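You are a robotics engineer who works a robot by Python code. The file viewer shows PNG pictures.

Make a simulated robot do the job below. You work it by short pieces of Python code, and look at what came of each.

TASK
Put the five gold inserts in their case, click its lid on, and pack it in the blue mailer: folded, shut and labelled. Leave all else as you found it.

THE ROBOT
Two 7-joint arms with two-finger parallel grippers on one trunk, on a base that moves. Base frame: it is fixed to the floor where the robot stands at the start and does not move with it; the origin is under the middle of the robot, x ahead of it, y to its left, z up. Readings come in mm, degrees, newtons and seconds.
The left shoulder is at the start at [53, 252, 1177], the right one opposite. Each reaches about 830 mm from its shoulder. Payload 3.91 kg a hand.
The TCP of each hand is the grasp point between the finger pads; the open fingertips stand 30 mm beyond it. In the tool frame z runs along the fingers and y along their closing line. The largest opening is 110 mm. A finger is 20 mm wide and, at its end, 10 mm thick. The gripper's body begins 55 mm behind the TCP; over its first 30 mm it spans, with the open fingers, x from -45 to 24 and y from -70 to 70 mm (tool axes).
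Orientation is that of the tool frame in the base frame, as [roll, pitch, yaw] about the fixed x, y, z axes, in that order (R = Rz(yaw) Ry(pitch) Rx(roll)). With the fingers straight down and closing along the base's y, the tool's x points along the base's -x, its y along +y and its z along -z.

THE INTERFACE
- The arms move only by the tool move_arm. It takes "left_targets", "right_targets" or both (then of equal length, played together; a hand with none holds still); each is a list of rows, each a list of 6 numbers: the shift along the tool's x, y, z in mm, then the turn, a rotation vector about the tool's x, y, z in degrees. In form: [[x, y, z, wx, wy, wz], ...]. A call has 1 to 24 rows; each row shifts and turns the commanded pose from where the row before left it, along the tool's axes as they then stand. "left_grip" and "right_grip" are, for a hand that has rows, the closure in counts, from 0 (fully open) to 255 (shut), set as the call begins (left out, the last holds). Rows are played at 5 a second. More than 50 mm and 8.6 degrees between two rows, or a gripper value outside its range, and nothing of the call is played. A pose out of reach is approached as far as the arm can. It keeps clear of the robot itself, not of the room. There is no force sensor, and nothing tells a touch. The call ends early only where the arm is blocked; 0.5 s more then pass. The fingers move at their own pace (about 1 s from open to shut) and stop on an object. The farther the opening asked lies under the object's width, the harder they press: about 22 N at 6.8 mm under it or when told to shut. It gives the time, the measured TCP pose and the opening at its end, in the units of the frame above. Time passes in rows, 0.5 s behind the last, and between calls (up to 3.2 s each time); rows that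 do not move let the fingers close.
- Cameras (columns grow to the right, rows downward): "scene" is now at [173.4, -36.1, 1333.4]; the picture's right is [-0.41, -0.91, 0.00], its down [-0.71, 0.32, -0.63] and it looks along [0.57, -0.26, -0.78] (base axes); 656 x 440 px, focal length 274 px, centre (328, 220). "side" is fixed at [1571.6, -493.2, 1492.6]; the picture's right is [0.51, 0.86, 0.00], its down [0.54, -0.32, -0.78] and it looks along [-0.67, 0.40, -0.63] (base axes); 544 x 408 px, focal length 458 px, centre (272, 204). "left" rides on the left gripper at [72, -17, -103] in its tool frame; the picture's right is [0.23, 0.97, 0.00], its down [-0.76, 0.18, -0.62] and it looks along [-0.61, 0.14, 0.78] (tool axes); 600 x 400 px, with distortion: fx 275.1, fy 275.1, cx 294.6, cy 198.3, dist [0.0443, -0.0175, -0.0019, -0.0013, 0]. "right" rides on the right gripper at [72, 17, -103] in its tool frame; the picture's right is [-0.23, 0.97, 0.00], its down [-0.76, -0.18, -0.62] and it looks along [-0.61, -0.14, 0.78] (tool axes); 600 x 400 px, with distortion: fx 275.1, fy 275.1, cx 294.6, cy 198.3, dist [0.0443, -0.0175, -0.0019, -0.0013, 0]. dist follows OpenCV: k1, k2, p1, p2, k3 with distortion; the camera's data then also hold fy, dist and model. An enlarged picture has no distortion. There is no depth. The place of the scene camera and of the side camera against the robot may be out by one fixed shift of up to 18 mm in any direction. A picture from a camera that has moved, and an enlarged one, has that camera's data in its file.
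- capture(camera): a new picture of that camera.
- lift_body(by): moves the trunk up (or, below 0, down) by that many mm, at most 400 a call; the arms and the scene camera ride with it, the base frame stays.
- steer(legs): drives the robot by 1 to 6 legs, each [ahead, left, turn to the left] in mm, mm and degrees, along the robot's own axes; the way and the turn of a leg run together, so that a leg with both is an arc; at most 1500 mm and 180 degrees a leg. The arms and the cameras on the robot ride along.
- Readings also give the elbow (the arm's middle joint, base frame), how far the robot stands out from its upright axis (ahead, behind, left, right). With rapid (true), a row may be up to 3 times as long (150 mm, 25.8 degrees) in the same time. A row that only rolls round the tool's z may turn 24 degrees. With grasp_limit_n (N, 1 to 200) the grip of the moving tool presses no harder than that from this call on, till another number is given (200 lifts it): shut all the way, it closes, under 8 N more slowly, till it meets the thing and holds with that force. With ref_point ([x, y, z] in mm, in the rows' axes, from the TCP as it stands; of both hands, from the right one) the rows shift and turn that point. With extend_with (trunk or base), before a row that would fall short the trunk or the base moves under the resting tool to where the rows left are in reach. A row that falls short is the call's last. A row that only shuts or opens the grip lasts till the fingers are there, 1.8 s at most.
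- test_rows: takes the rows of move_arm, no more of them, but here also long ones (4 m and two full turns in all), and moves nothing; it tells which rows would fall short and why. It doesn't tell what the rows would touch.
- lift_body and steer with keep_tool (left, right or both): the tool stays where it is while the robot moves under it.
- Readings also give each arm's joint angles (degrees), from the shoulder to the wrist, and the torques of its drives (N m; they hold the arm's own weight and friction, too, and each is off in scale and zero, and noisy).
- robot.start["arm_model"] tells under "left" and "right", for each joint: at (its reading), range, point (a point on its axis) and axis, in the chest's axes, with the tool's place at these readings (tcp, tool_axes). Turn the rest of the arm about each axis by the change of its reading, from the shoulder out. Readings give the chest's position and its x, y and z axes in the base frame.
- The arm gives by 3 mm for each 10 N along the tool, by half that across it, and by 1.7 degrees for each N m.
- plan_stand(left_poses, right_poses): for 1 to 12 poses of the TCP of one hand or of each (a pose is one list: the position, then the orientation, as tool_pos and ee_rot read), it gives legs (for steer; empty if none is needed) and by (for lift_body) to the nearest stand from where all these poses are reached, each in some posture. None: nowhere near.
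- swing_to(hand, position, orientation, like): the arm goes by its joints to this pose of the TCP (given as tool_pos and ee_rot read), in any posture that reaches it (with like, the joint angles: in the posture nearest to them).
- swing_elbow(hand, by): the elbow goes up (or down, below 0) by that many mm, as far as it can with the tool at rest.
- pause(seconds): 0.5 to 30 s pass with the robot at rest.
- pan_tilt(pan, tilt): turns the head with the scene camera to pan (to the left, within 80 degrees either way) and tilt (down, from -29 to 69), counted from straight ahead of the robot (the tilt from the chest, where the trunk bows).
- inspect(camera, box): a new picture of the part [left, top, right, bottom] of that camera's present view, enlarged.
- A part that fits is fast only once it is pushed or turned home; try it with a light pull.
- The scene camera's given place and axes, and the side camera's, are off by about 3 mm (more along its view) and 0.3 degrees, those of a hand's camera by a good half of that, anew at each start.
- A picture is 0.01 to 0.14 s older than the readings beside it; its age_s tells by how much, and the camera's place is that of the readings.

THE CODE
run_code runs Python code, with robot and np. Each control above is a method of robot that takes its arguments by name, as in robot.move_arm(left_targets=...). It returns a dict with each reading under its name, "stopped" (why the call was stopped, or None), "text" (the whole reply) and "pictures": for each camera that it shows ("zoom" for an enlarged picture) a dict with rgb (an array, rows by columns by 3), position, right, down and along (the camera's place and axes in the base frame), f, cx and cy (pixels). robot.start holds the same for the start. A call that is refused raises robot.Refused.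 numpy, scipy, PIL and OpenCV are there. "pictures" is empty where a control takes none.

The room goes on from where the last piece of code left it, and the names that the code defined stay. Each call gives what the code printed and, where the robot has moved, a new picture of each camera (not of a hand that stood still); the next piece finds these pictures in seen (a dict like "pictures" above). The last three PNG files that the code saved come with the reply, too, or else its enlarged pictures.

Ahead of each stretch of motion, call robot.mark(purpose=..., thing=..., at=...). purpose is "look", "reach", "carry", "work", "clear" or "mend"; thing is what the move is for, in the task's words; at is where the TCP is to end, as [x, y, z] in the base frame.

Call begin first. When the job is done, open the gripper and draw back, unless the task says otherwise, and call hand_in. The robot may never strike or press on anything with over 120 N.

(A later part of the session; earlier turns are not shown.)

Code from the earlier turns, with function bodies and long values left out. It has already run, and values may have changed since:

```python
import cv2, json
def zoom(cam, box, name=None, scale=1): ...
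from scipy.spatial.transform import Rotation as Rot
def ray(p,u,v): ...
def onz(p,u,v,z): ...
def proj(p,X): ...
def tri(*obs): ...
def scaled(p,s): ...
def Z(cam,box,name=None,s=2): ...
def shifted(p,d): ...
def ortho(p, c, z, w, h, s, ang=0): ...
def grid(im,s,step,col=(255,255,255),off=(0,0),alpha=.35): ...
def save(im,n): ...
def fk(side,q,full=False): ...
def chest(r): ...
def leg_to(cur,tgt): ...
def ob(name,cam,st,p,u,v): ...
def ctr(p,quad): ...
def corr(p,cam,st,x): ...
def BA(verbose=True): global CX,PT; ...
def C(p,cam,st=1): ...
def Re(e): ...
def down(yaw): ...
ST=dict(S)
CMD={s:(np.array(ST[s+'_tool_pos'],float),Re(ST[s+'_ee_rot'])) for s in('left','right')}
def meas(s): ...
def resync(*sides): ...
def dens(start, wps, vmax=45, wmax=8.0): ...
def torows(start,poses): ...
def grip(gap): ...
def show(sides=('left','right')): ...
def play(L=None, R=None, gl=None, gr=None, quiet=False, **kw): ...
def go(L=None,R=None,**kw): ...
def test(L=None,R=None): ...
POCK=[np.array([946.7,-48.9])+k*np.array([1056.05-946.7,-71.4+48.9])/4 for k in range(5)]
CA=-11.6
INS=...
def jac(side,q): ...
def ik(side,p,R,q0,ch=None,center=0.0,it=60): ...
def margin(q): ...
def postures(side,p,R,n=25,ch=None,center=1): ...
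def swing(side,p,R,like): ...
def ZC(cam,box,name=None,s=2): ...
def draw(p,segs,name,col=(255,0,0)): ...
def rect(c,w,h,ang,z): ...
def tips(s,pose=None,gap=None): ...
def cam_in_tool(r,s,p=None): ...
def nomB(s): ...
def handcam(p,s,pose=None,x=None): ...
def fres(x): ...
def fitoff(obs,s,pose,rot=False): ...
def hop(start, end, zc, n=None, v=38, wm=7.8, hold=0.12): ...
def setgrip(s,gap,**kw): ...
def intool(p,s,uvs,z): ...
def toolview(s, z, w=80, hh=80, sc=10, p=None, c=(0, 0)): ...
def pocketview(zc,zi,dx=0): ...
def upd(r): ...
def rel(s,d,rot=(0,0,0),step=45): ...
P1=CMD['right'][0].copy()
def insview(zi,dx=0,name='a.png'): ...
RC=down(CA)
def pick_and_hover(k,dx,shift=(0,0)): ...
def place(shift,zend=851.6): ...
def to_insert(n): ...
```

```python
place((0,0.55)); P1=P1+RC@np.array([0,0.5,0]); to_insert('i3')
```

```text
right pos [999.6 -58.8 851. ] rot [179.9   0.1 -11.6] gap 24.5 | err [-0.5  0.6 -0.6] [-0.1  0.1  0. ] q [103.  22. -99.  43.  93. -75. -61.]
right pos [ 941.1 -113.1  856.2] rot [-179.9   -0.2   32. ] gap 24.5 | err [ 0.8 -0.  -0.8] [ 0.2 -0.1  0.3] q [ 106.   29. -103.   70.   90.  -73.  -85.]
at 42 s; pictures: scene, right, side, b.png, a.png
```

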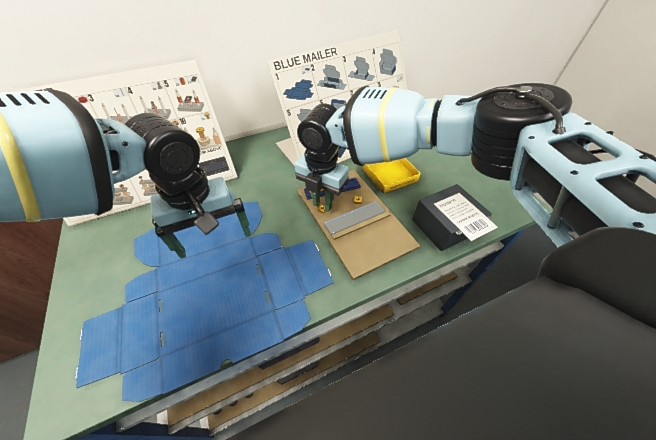

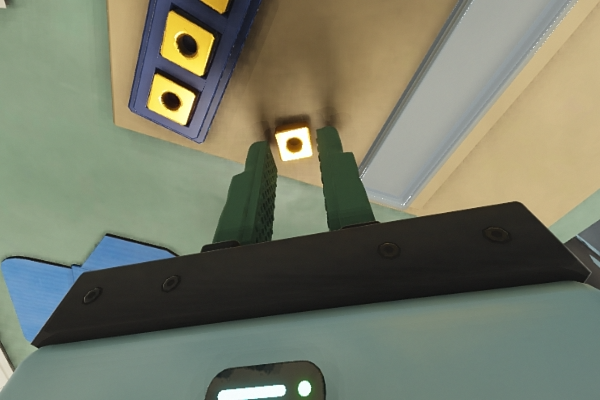

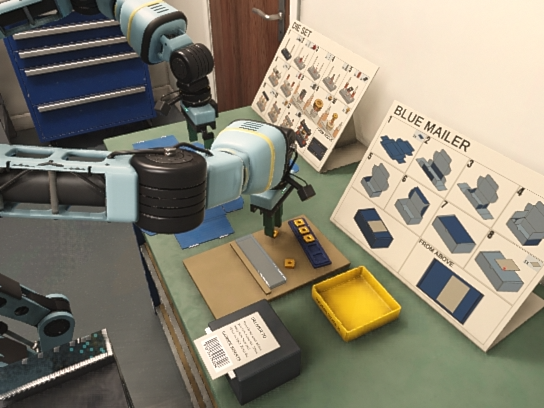

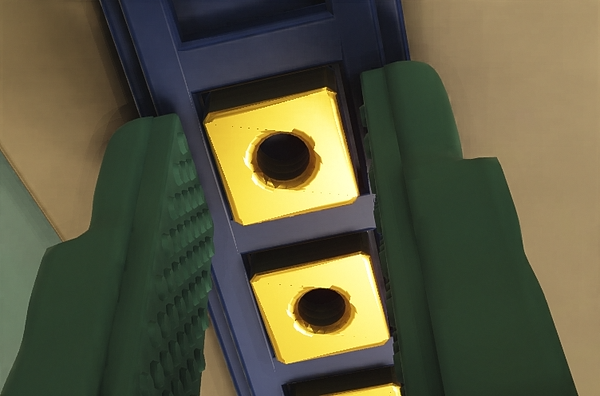

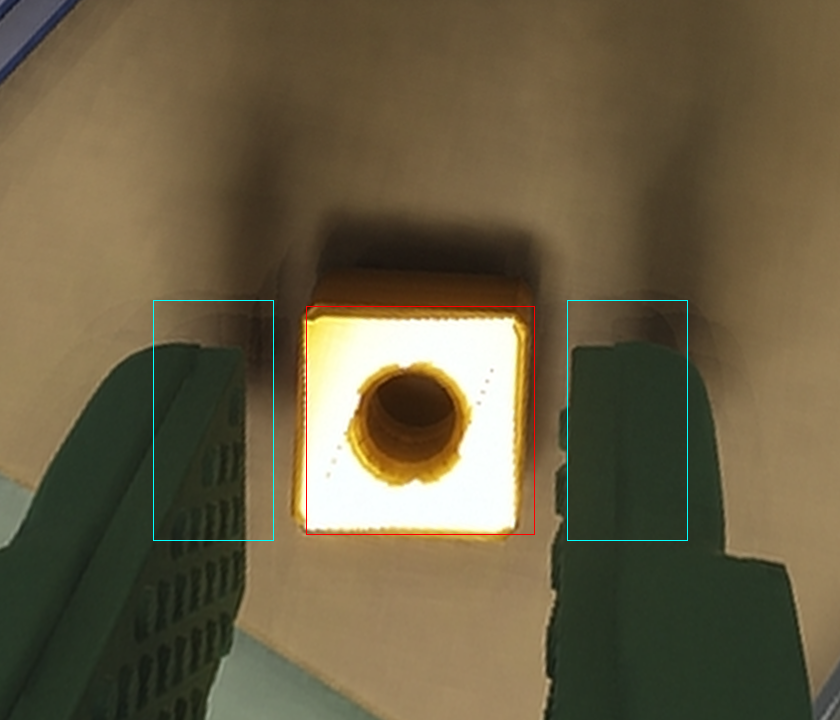

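```python
pick_and_hover(3,0.0,(-0.2,-0.8))
```

```text
right pos [ 940.5 -113.4  845.6] rot [-179.9   -0.1   31.9] gap 18.1 | err [ 0.8 -0.9  0.4] [ 0.1 -0.   0.2] q [ 105.   28. -103.   69.   90.  -72.  -85.]
right pos [1026.2  -64.4  856.7] rot [-179.8    0.   -11.5] gap 18.0 | err [-1.2  0.6  0.4] [ 0.2 -0.   0.1] q [ 104.   26. -100.   46.   94.  -75.  -63.]
at 46 s; pictures: scene, right, side, a.png
```

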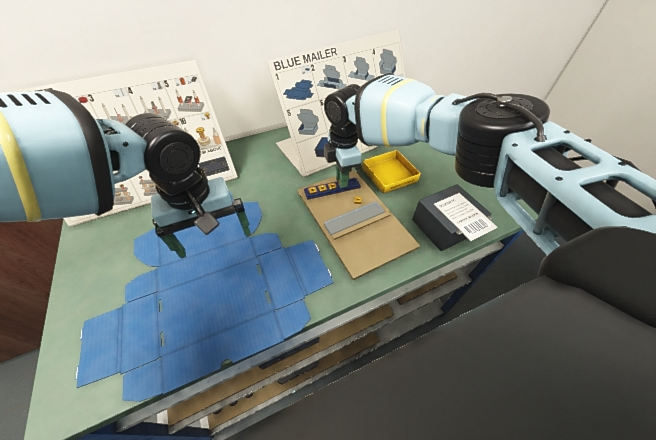

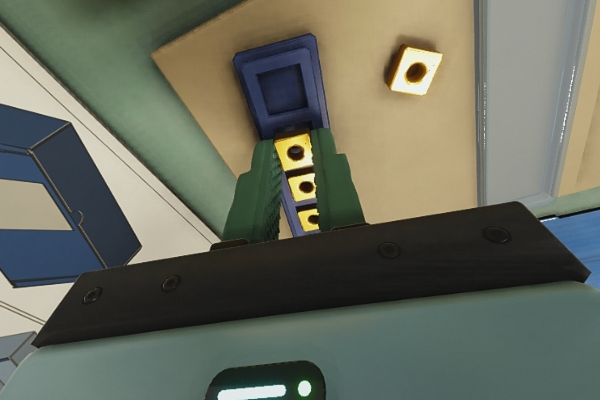

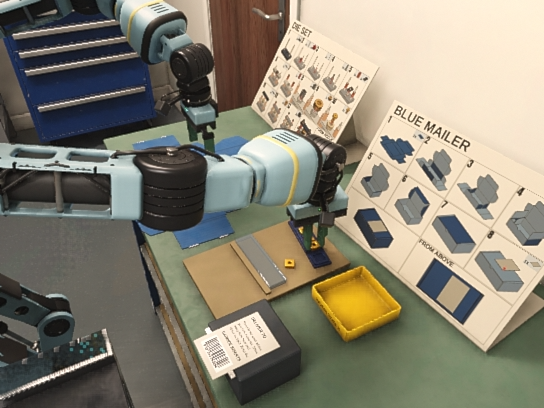

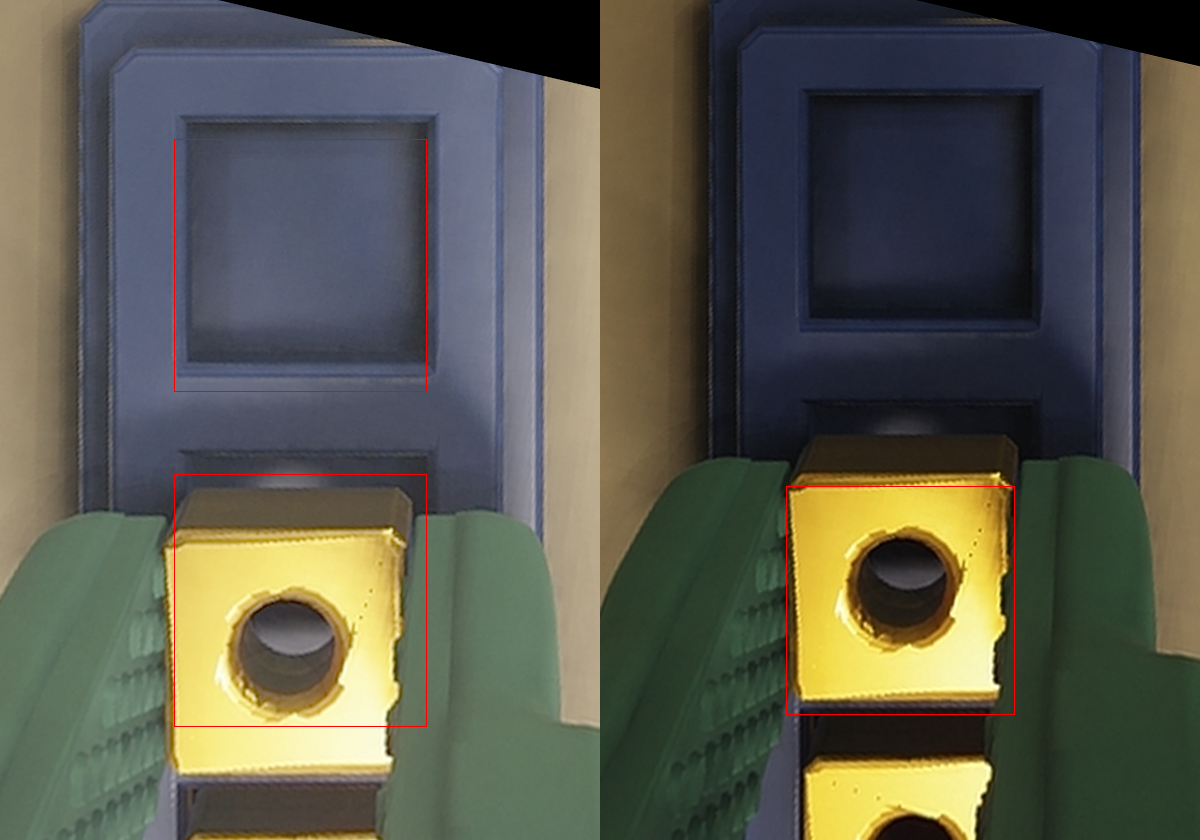

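```python
place((0.55,0.6)); P1=P1+RC@np.array([0.5,0.5,0]); to_insert('i1')
```

```text
right pos [1027.5  -65.1  852.6] rot [-179.8    0.   -11.4] gap 24.3 | err [-0.4  0.6  1. ] [ 0.2 -0.   0.2] q [ 103.   26. -100.   45.   94.  -74.  -63.]
right pos [1034.4 -131.3  856.6] rot [180.    0.1 -36.6] gap 24.3 | err [-1.2 -0.1 -0.4] [0.1 0.1 0.2] q [ 106.   40. -103.   73.   90.  -72.  -25.]
at 48 s; pictures: scene, right, side, b.png, a.png
```

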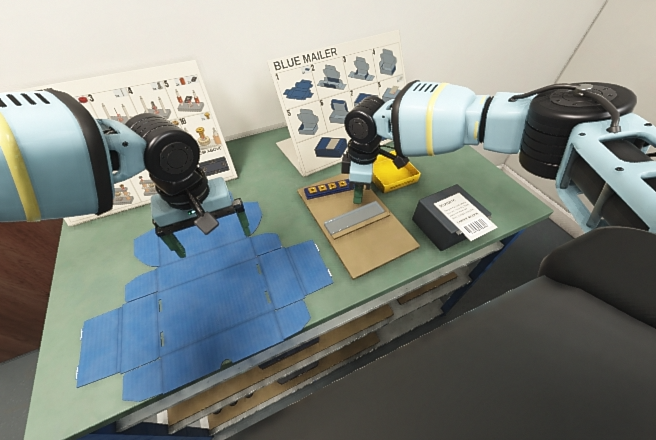

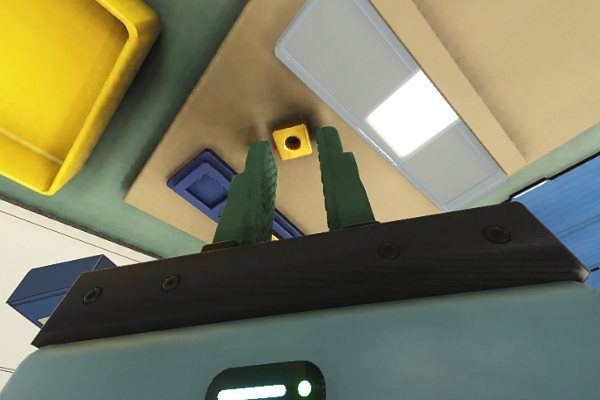

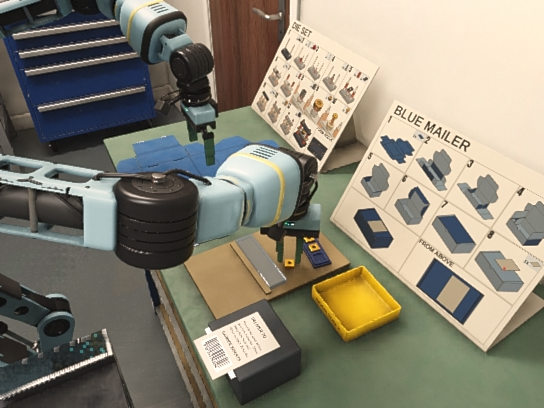

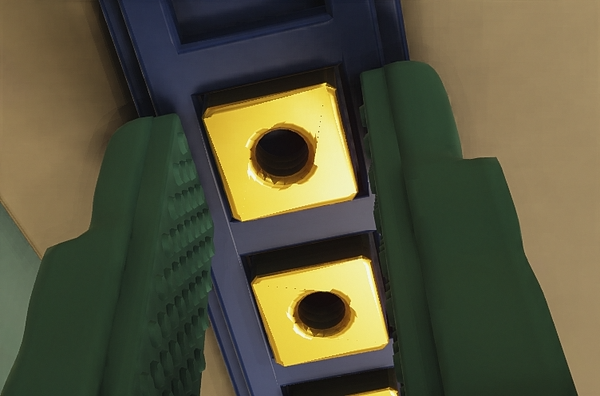

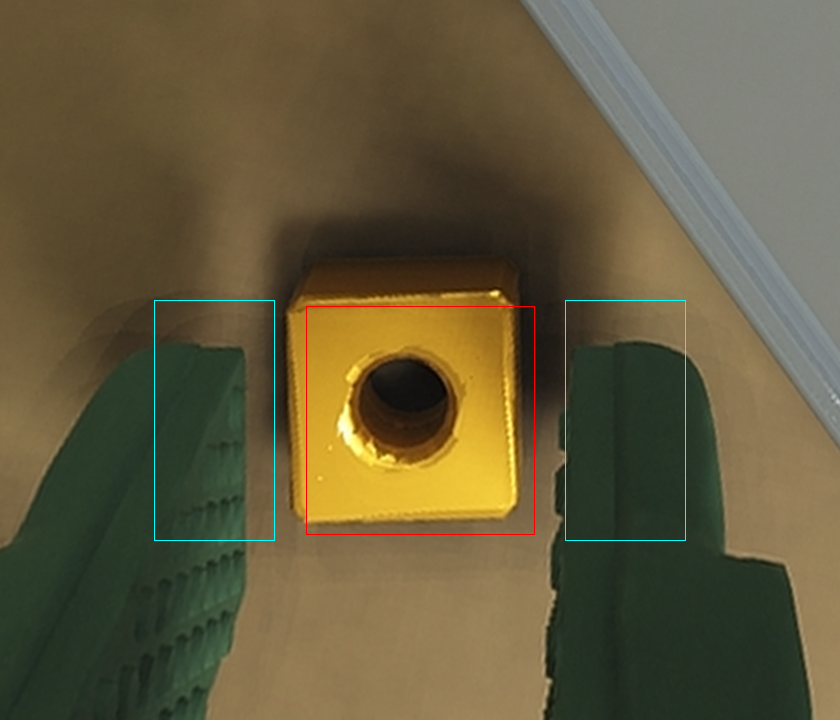

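```python
pick_and_hover(4,0.0,(1.0,-1.4))
```

```text
right pos [1037.1 -131.3  845.1] rot [180.    0.1 -36.7] gap 18.6 | err [-0.2 -0.6 -0.1] [0.1 0.1 0.1] q [ 105.   40. -103.   72.   90.  -71.  -25.]
right pos [1057.6  -70.9  856.2] rot [179.9   0.2 -11.9] gap 18.5 | err [ 2.4  0.3 -0.1] [-0.1  0.2 -0.3] q [103.  29. -98.  46.  93. -75. -66.]
at 52 s; pictures: scene, right, side, a.png
```

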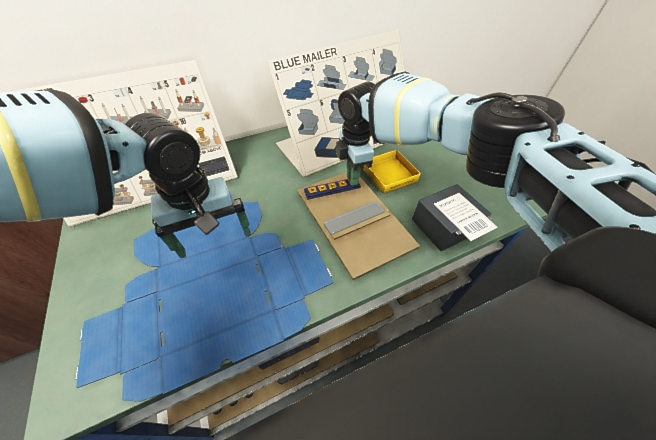

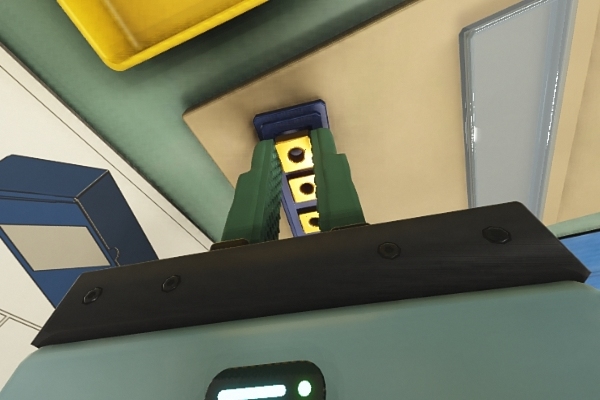

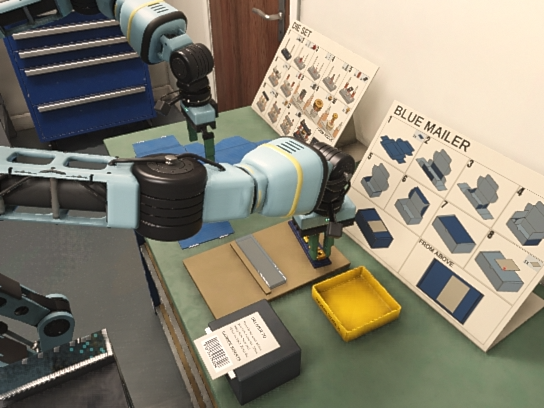

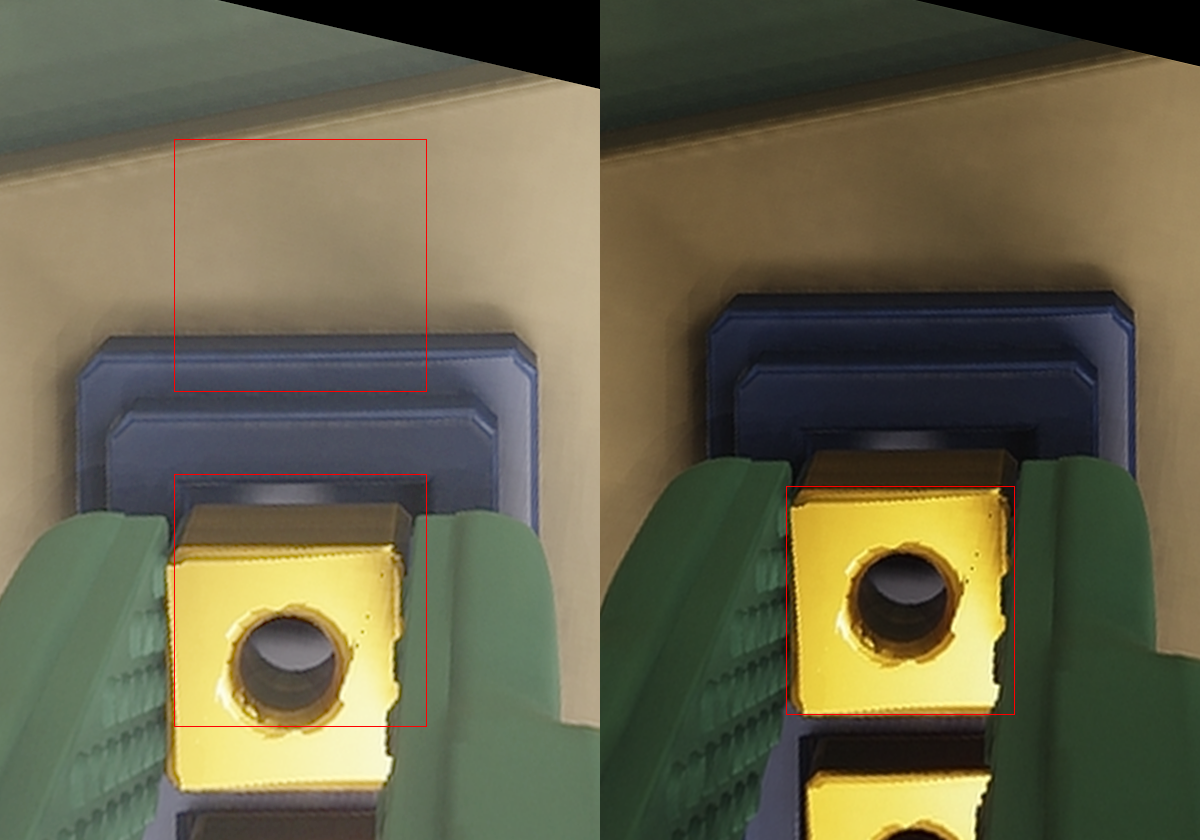

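```python
place((-0.7,0.2)); P5=CMD['right'][0].copy()
RL=down(-1.35); xy=np.array([996.2,-178.5])
robot.mark(purpose='reach',thing='case lid',at=[*xy,849])
play(R=hop(CMD['right'],(np.r_[xy,862],RL),870),gr=48)
def lidview(z,name='a.png',w=39.5,l=151,ww=90,hh=190,sc=6,gam=1):
    p=Z('right',[100,0,480,253]); b=toolview('right',z,ww,hh,sc,p)
    b=np.clip(255*(b/255.)**gam,0,255).astype(np.uint8)
    cx,cy=ww*sc/2,hh*sc/2
    for x in(-w/2,w/2): 
        for y0 in range(0,int(hh*sc),30): cv2.line(b,(int(cx+x*sc),y0),(int(cx+x*sc),y0+8),(255,0,0),1)
    for y in(-l/2,l/2): cv2.line(b,(0,int(cy+y*sc)),(int(ww*sc),int(cy+y*sc)),(255,0,0),1)
    if name: save(b,name)
    return b
lidview(862-822.6)
s=ZC('scene',[295,165,395,245],'c.png')
```

```text
right pos [1055.8  -71.1  852.5] rot [179.9   0.1 -11.4] gap 24.4 | err [1.4 0.2 0.9] [-0.1  0.1  0.2] q [103.  29. -98.  45.  93. -75. -66.]
right pos [ 997.5 -178.9  863.1] rot [-179.9    0.    -1.2] gap 48.4 | err [ 1.3 -0.4  1.1] [ 0.1 -0.   0.1] q [ 109.   45. -105.   90.   87.  -72.  -47.]
at 55 s; pictures: scene, right, side, b.png, a.png, c.png
```

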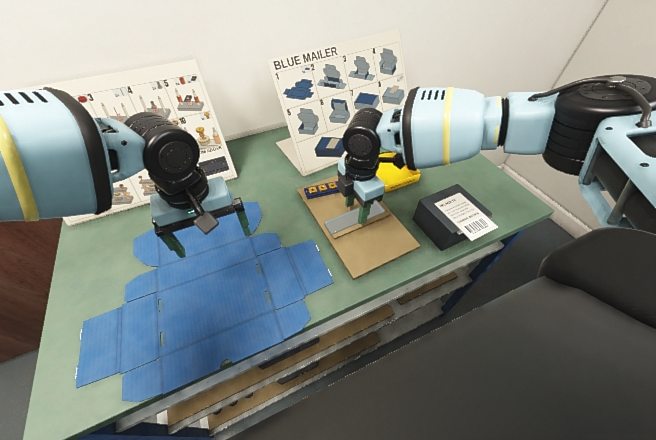

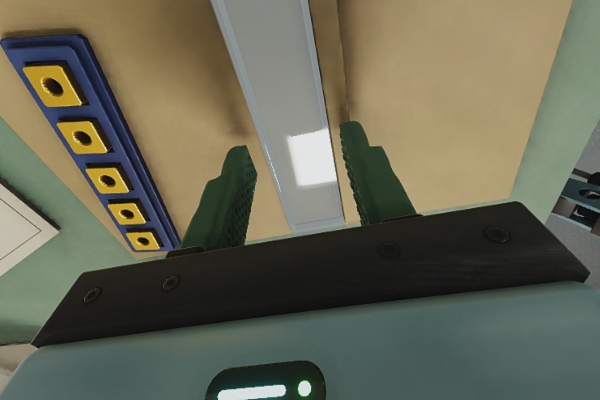

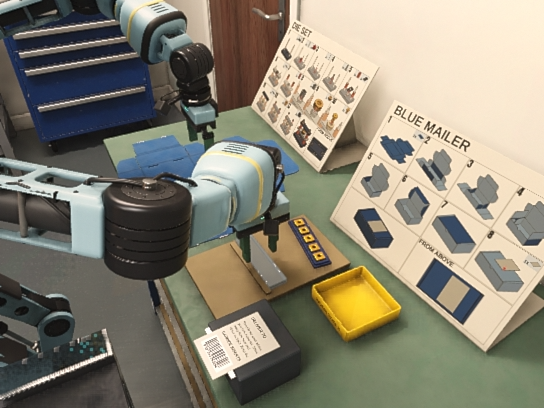

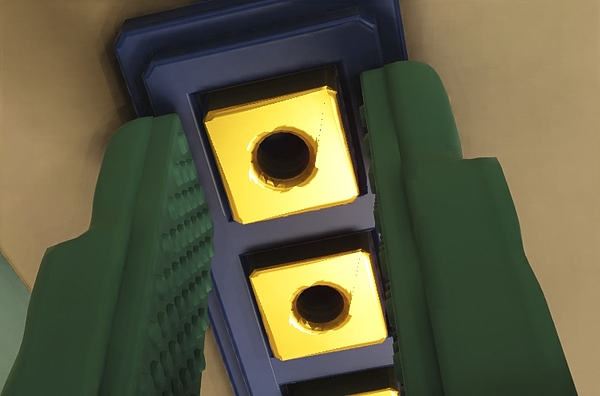

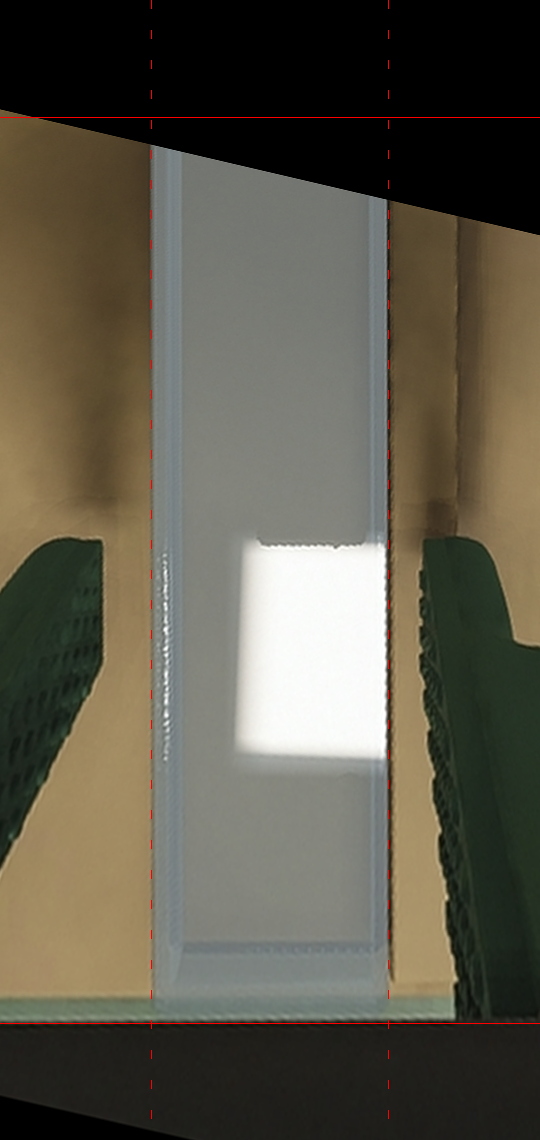

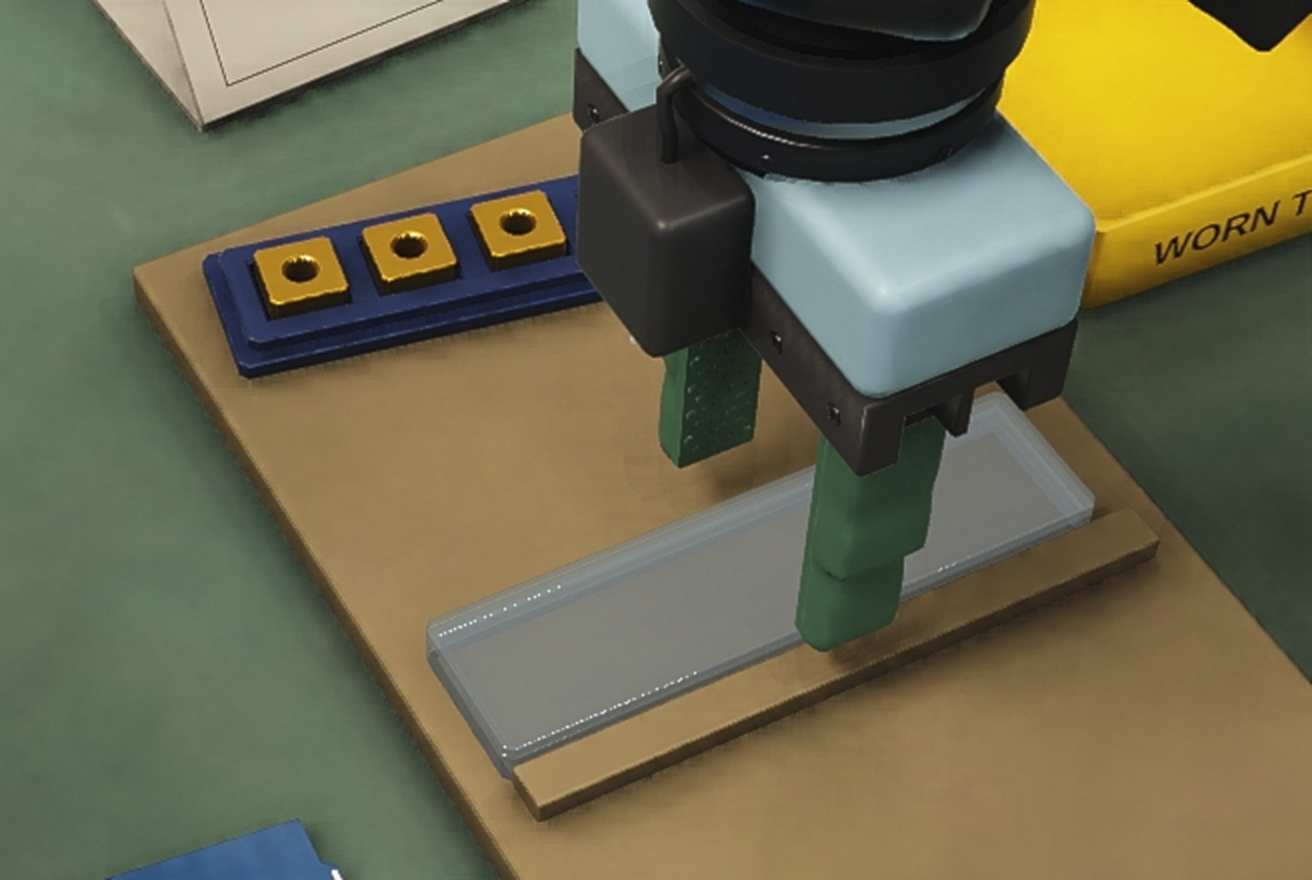

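```python
p,R=CMD['right']
go(R=[(np.r_[p[:2],854],R),(np.r_[p[:2],848.5],R)],quiet=True)
setgrip('right',33)
a=lidview(848.5-822.6,None)
CASE=np.array([1000.0,-59.5])
robot.mark(purpose='carry',thing='case lid',at=[*CASE,853])
play(R=hop(CMD['right'],(np.r_[CASE,864],RC),876))
b=lidview(848.5-822.6,None); c=lidview(864-815.7,None,gam=.7); d=lidview(848.5-811.3,None,gam=.7)
save(np.hstack([a,b,c,d]),'a.png')
s=ZC('scene',[295,165,375,220],'b.png'); sd=ZC('side',[275,205,345,275],'c.png')
```

```text
right pos [ 997.6 -177.3  849.6] rot [180.    0.   -1.2] gap 39.5 | err [1.4 1.2 1.1] [-0.  -0.   0.1] q [ 107.   44. -105.   88.   86.  -71.  -48.]
right pos [1000.   -57.7  866. ] rot [-179.9    0.3  -11.4] gap 39.3 | err [0.  1.8 2. ] [0.2 0.3 0.2] q [ 105.   23. -100.   45.   94.  -76.  -61.]
at 58 s; pictures: scene, right, side, b.png, c.png
```

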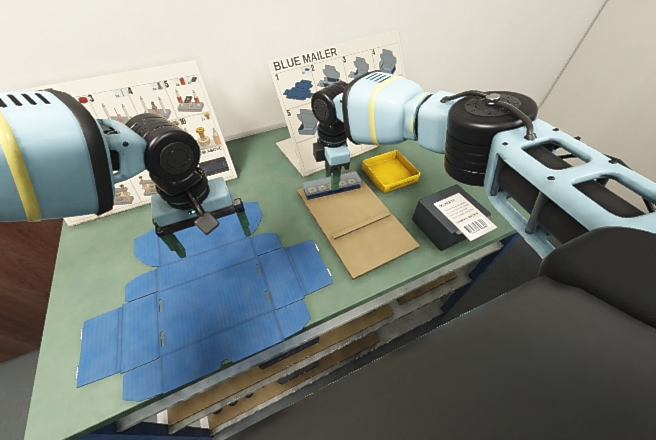

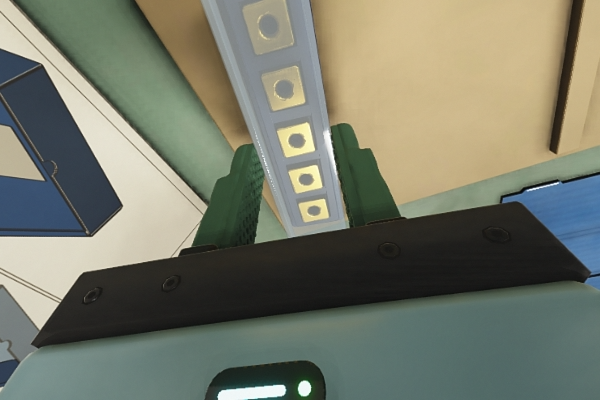

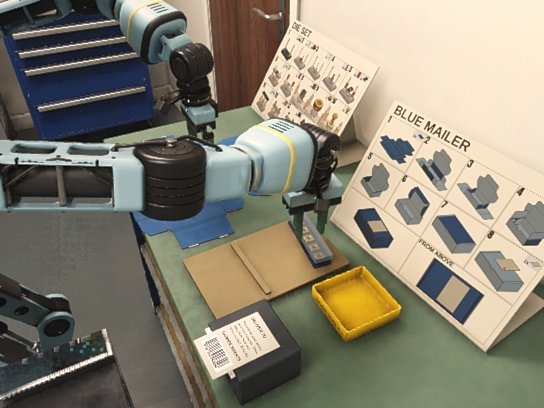

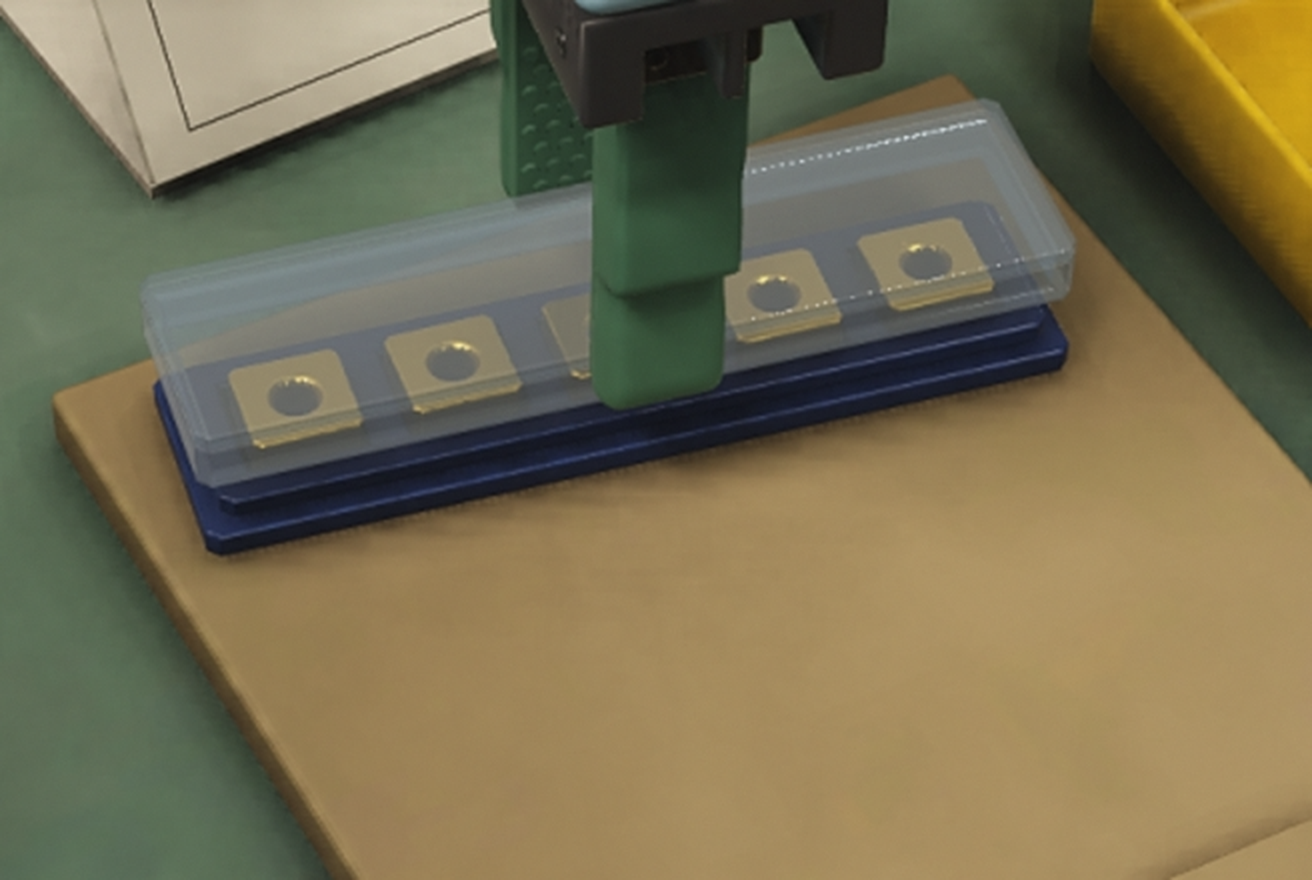

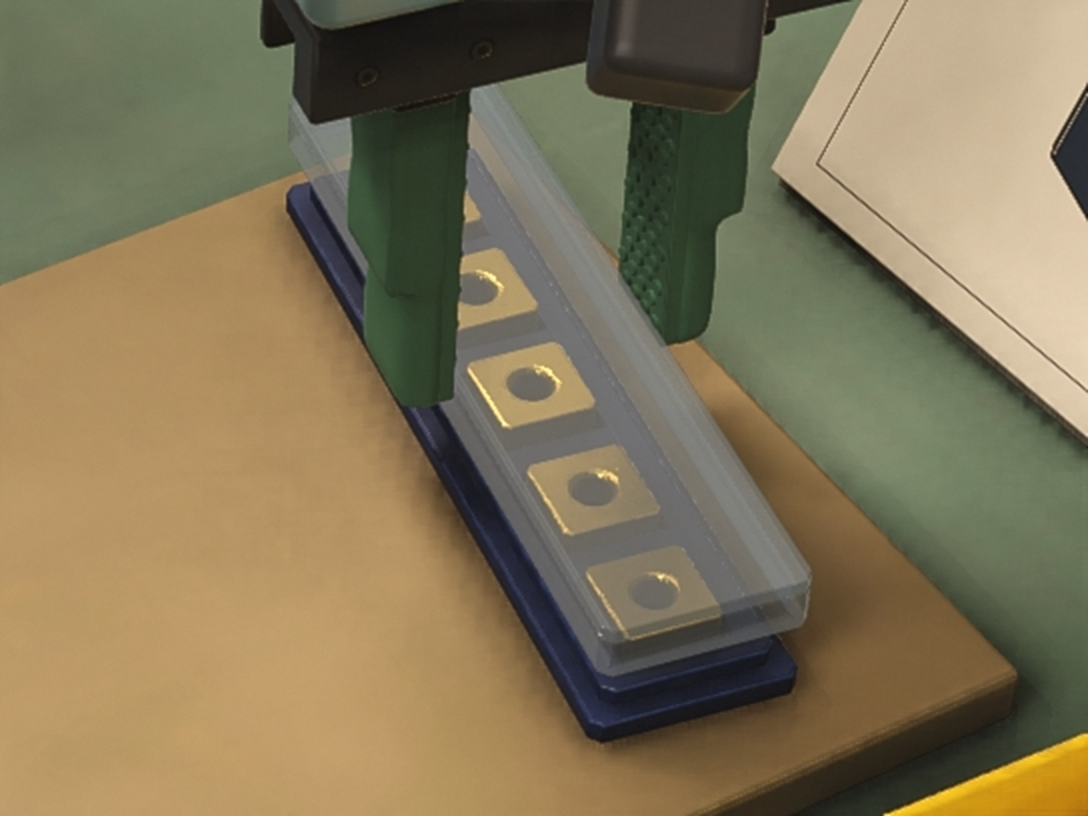

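```python
np.set_printoptions(precision=2)
Rz=Rot.from_euler('z',CA,degrees=True).as_matrix()
for n,(l1,l2,c1,c2) in {'FR':((1065,296),(603,674),(1060,367),(597,739)),'FL':((205,486),(290,142),(215,553),(288,214))}.items():
    L_=tri((s,*l1),(sd,*l2));C_=tri((s,*c1),(sd,*c2)); print(n,L_,C_,Rz.T@(L_[0]-C_[0]))
print(Rz.T@(onz(sd,803,625,827.5)-onz(sd,790,690,812)))
np.set_printoptions(precision=1)
save(np.hstack([b[100:],c[100:]]),'a.png'); save(np.hstack([a[100:],d[100:]]),'b.png')
```

```text
FR (array([1070.26,  -92.64,  828.38]), [0.0, 0.0]) (array([1070.5 ,  -93.11,  812.4 ]), [0.3, 0.3]) [-0.33  0.41 15.98]
FL (array([923.99, -63.36, 828.74]), [0.0, 0.0]) (array([924.94, -63.5 , 811.79]), [0.6, 0.6]) [-0.95 -0.05 16.95]
[-0.28  1.21 15.5 ]
at 58 s; pictures: a.png, b.png
```

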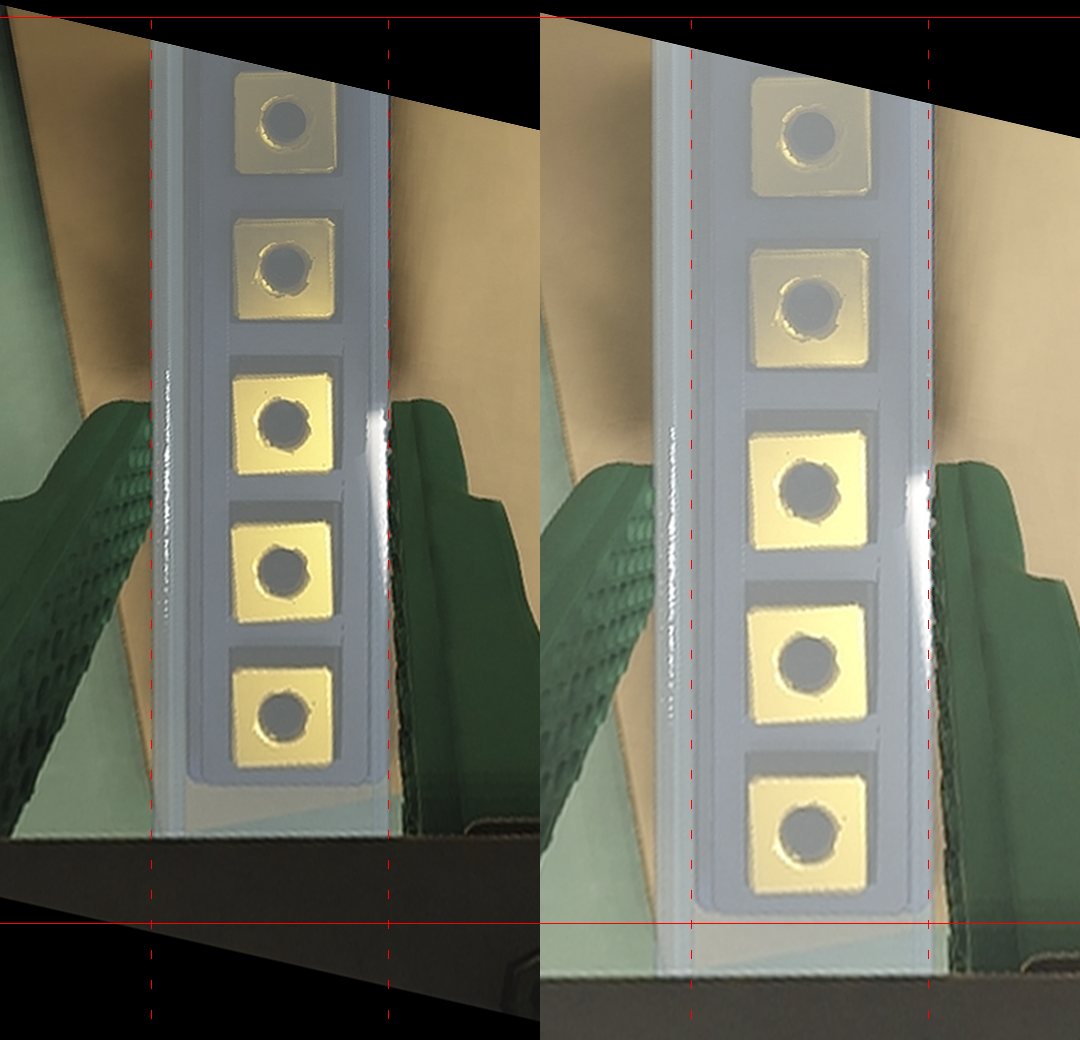

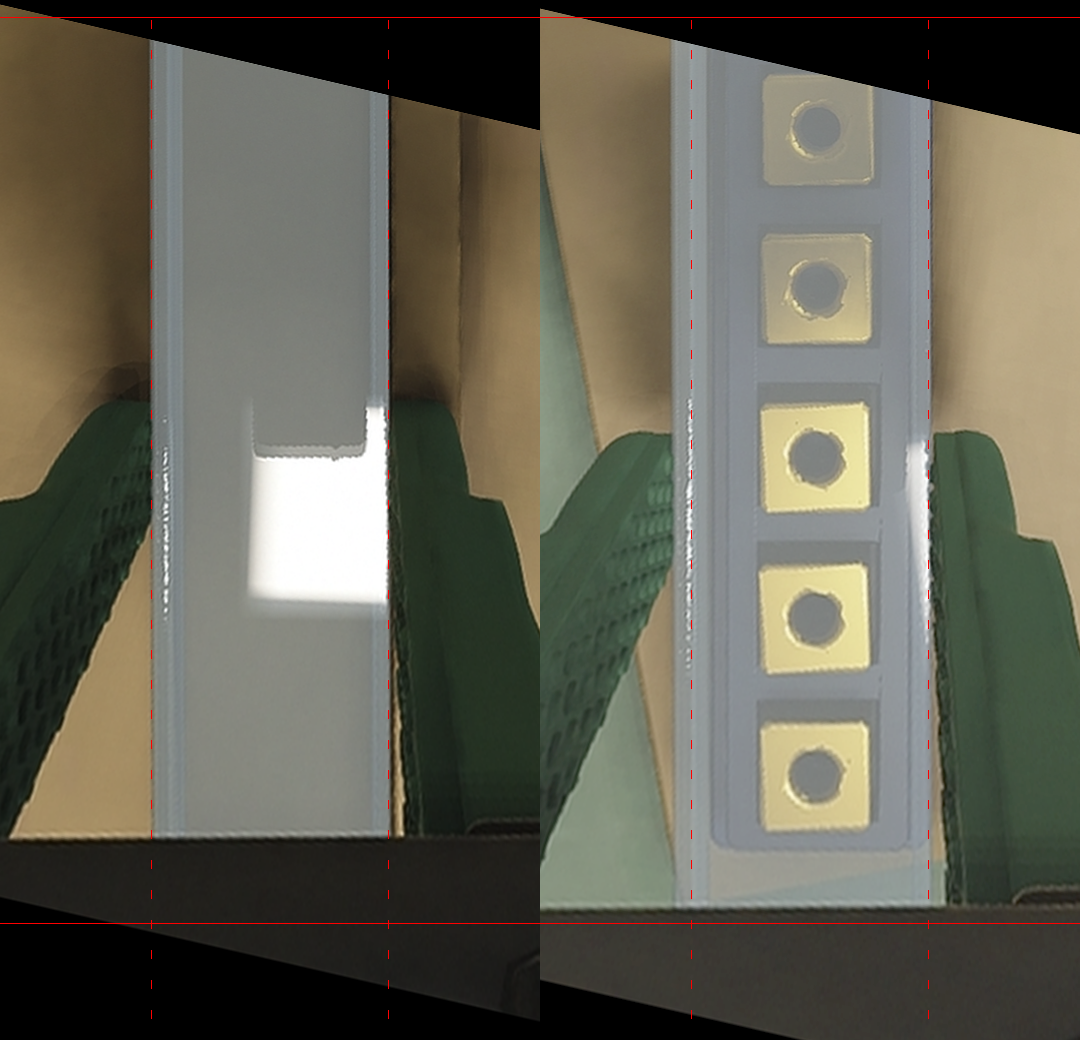

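```python
p,R=CMD['right']; p=p+R@np.array([0.6,0.5,0])
go(R=[(np.r_[p[:2],859],R),(np.r_[p[:2],855.5],R),(np.r_[p[:2],852.5],R)],gr=0)
print(ST['right_joint torques'])
s=ZC('scene',[295,165,375,220],'b.png'); sd=ZC('side',[275,205,345,275],'c.png')
```

```text
right pos [1000.4  -59.4  854.8] rot [-179.9    0.2  -11.4] gap 39.3 | err [-0.1  0.7  2.3] [0.1 0.2 0.2] q [104.  23. -99.  44.  94. -75. -62.]
[18.37, 0.07, 4.09, -0.29, -0.05, 0.32, 0.05]
at 59 s; pictures: scene, right, side, b.png, c.png
```

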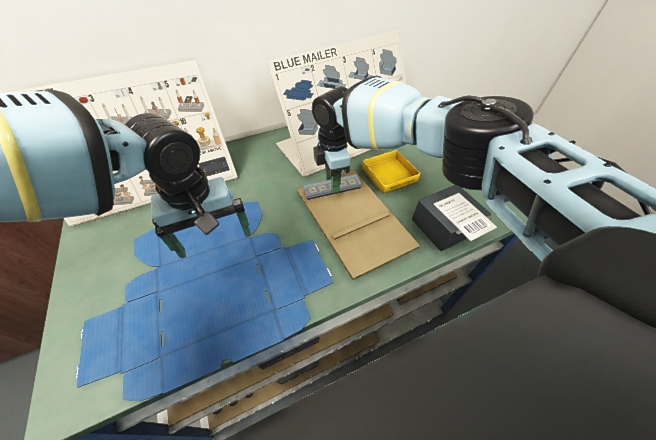

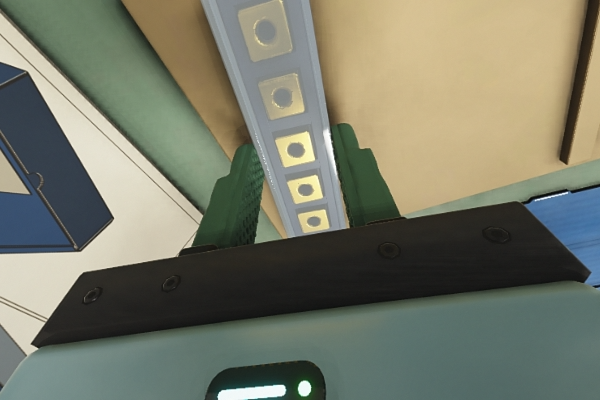

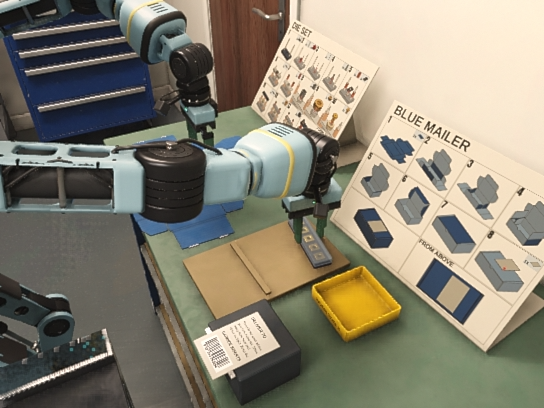

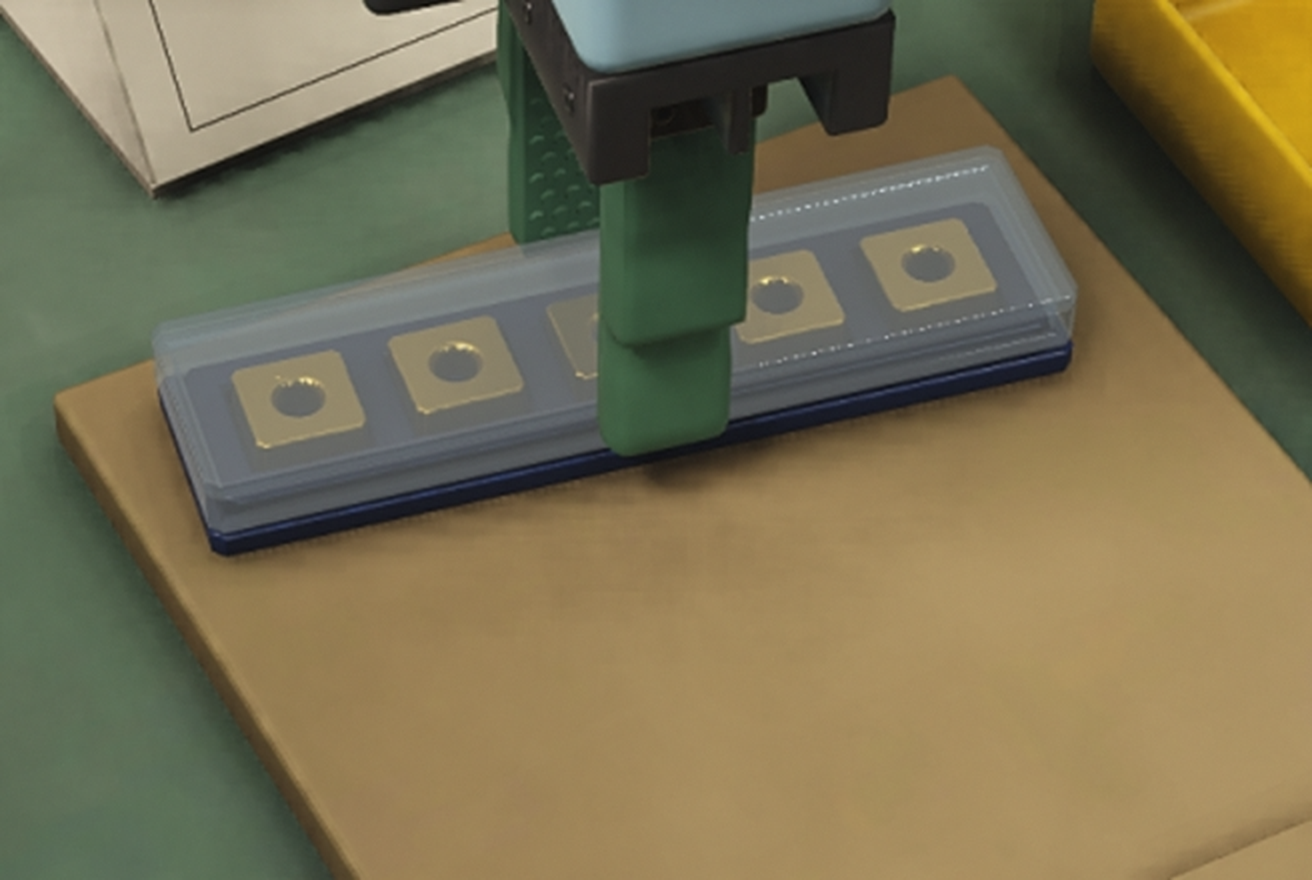

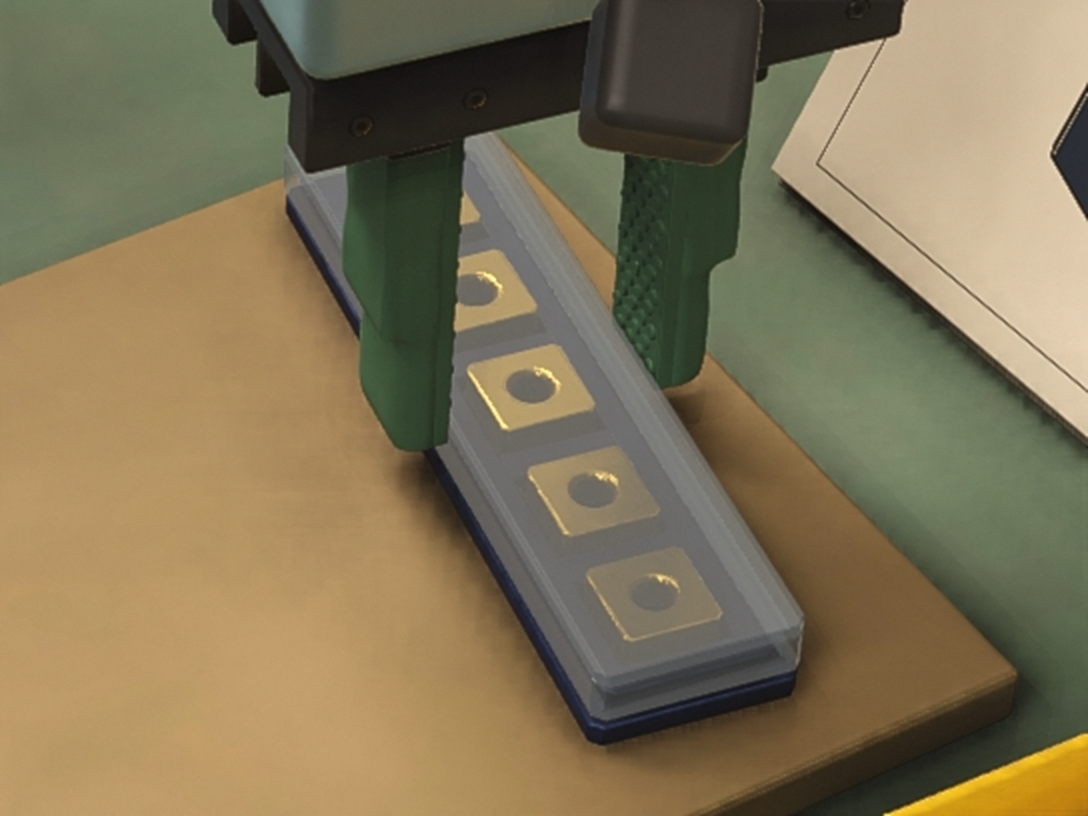

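```python
p,R=CMD['right']
robot.mark(purpose='work',thing='case lid',at=[*p[:2],845])
go(R=[(np.r_[p[:2],844.5],R,2.7)])
print(ST['right_joint torques'])
s=ZC('scene',[295,165,375,220],'b.png'); sd=ZC('side',[275,205,345,275],'c.png')
```

```text
right pos [1002.1  -58.4  854.1] rot [-179.8    0.2  -11.4] gap 39.3 | err [1.6 1.7 9.6] [0.2 0.2 0.2] q [103.  22. -99.  43.  93. -75. -62.]
[12.77, -0.56, 1.89, 0.5, 0.12, 1.04, 0.02]
at 60 s; pictures: scene, side, b.png, c.png
```

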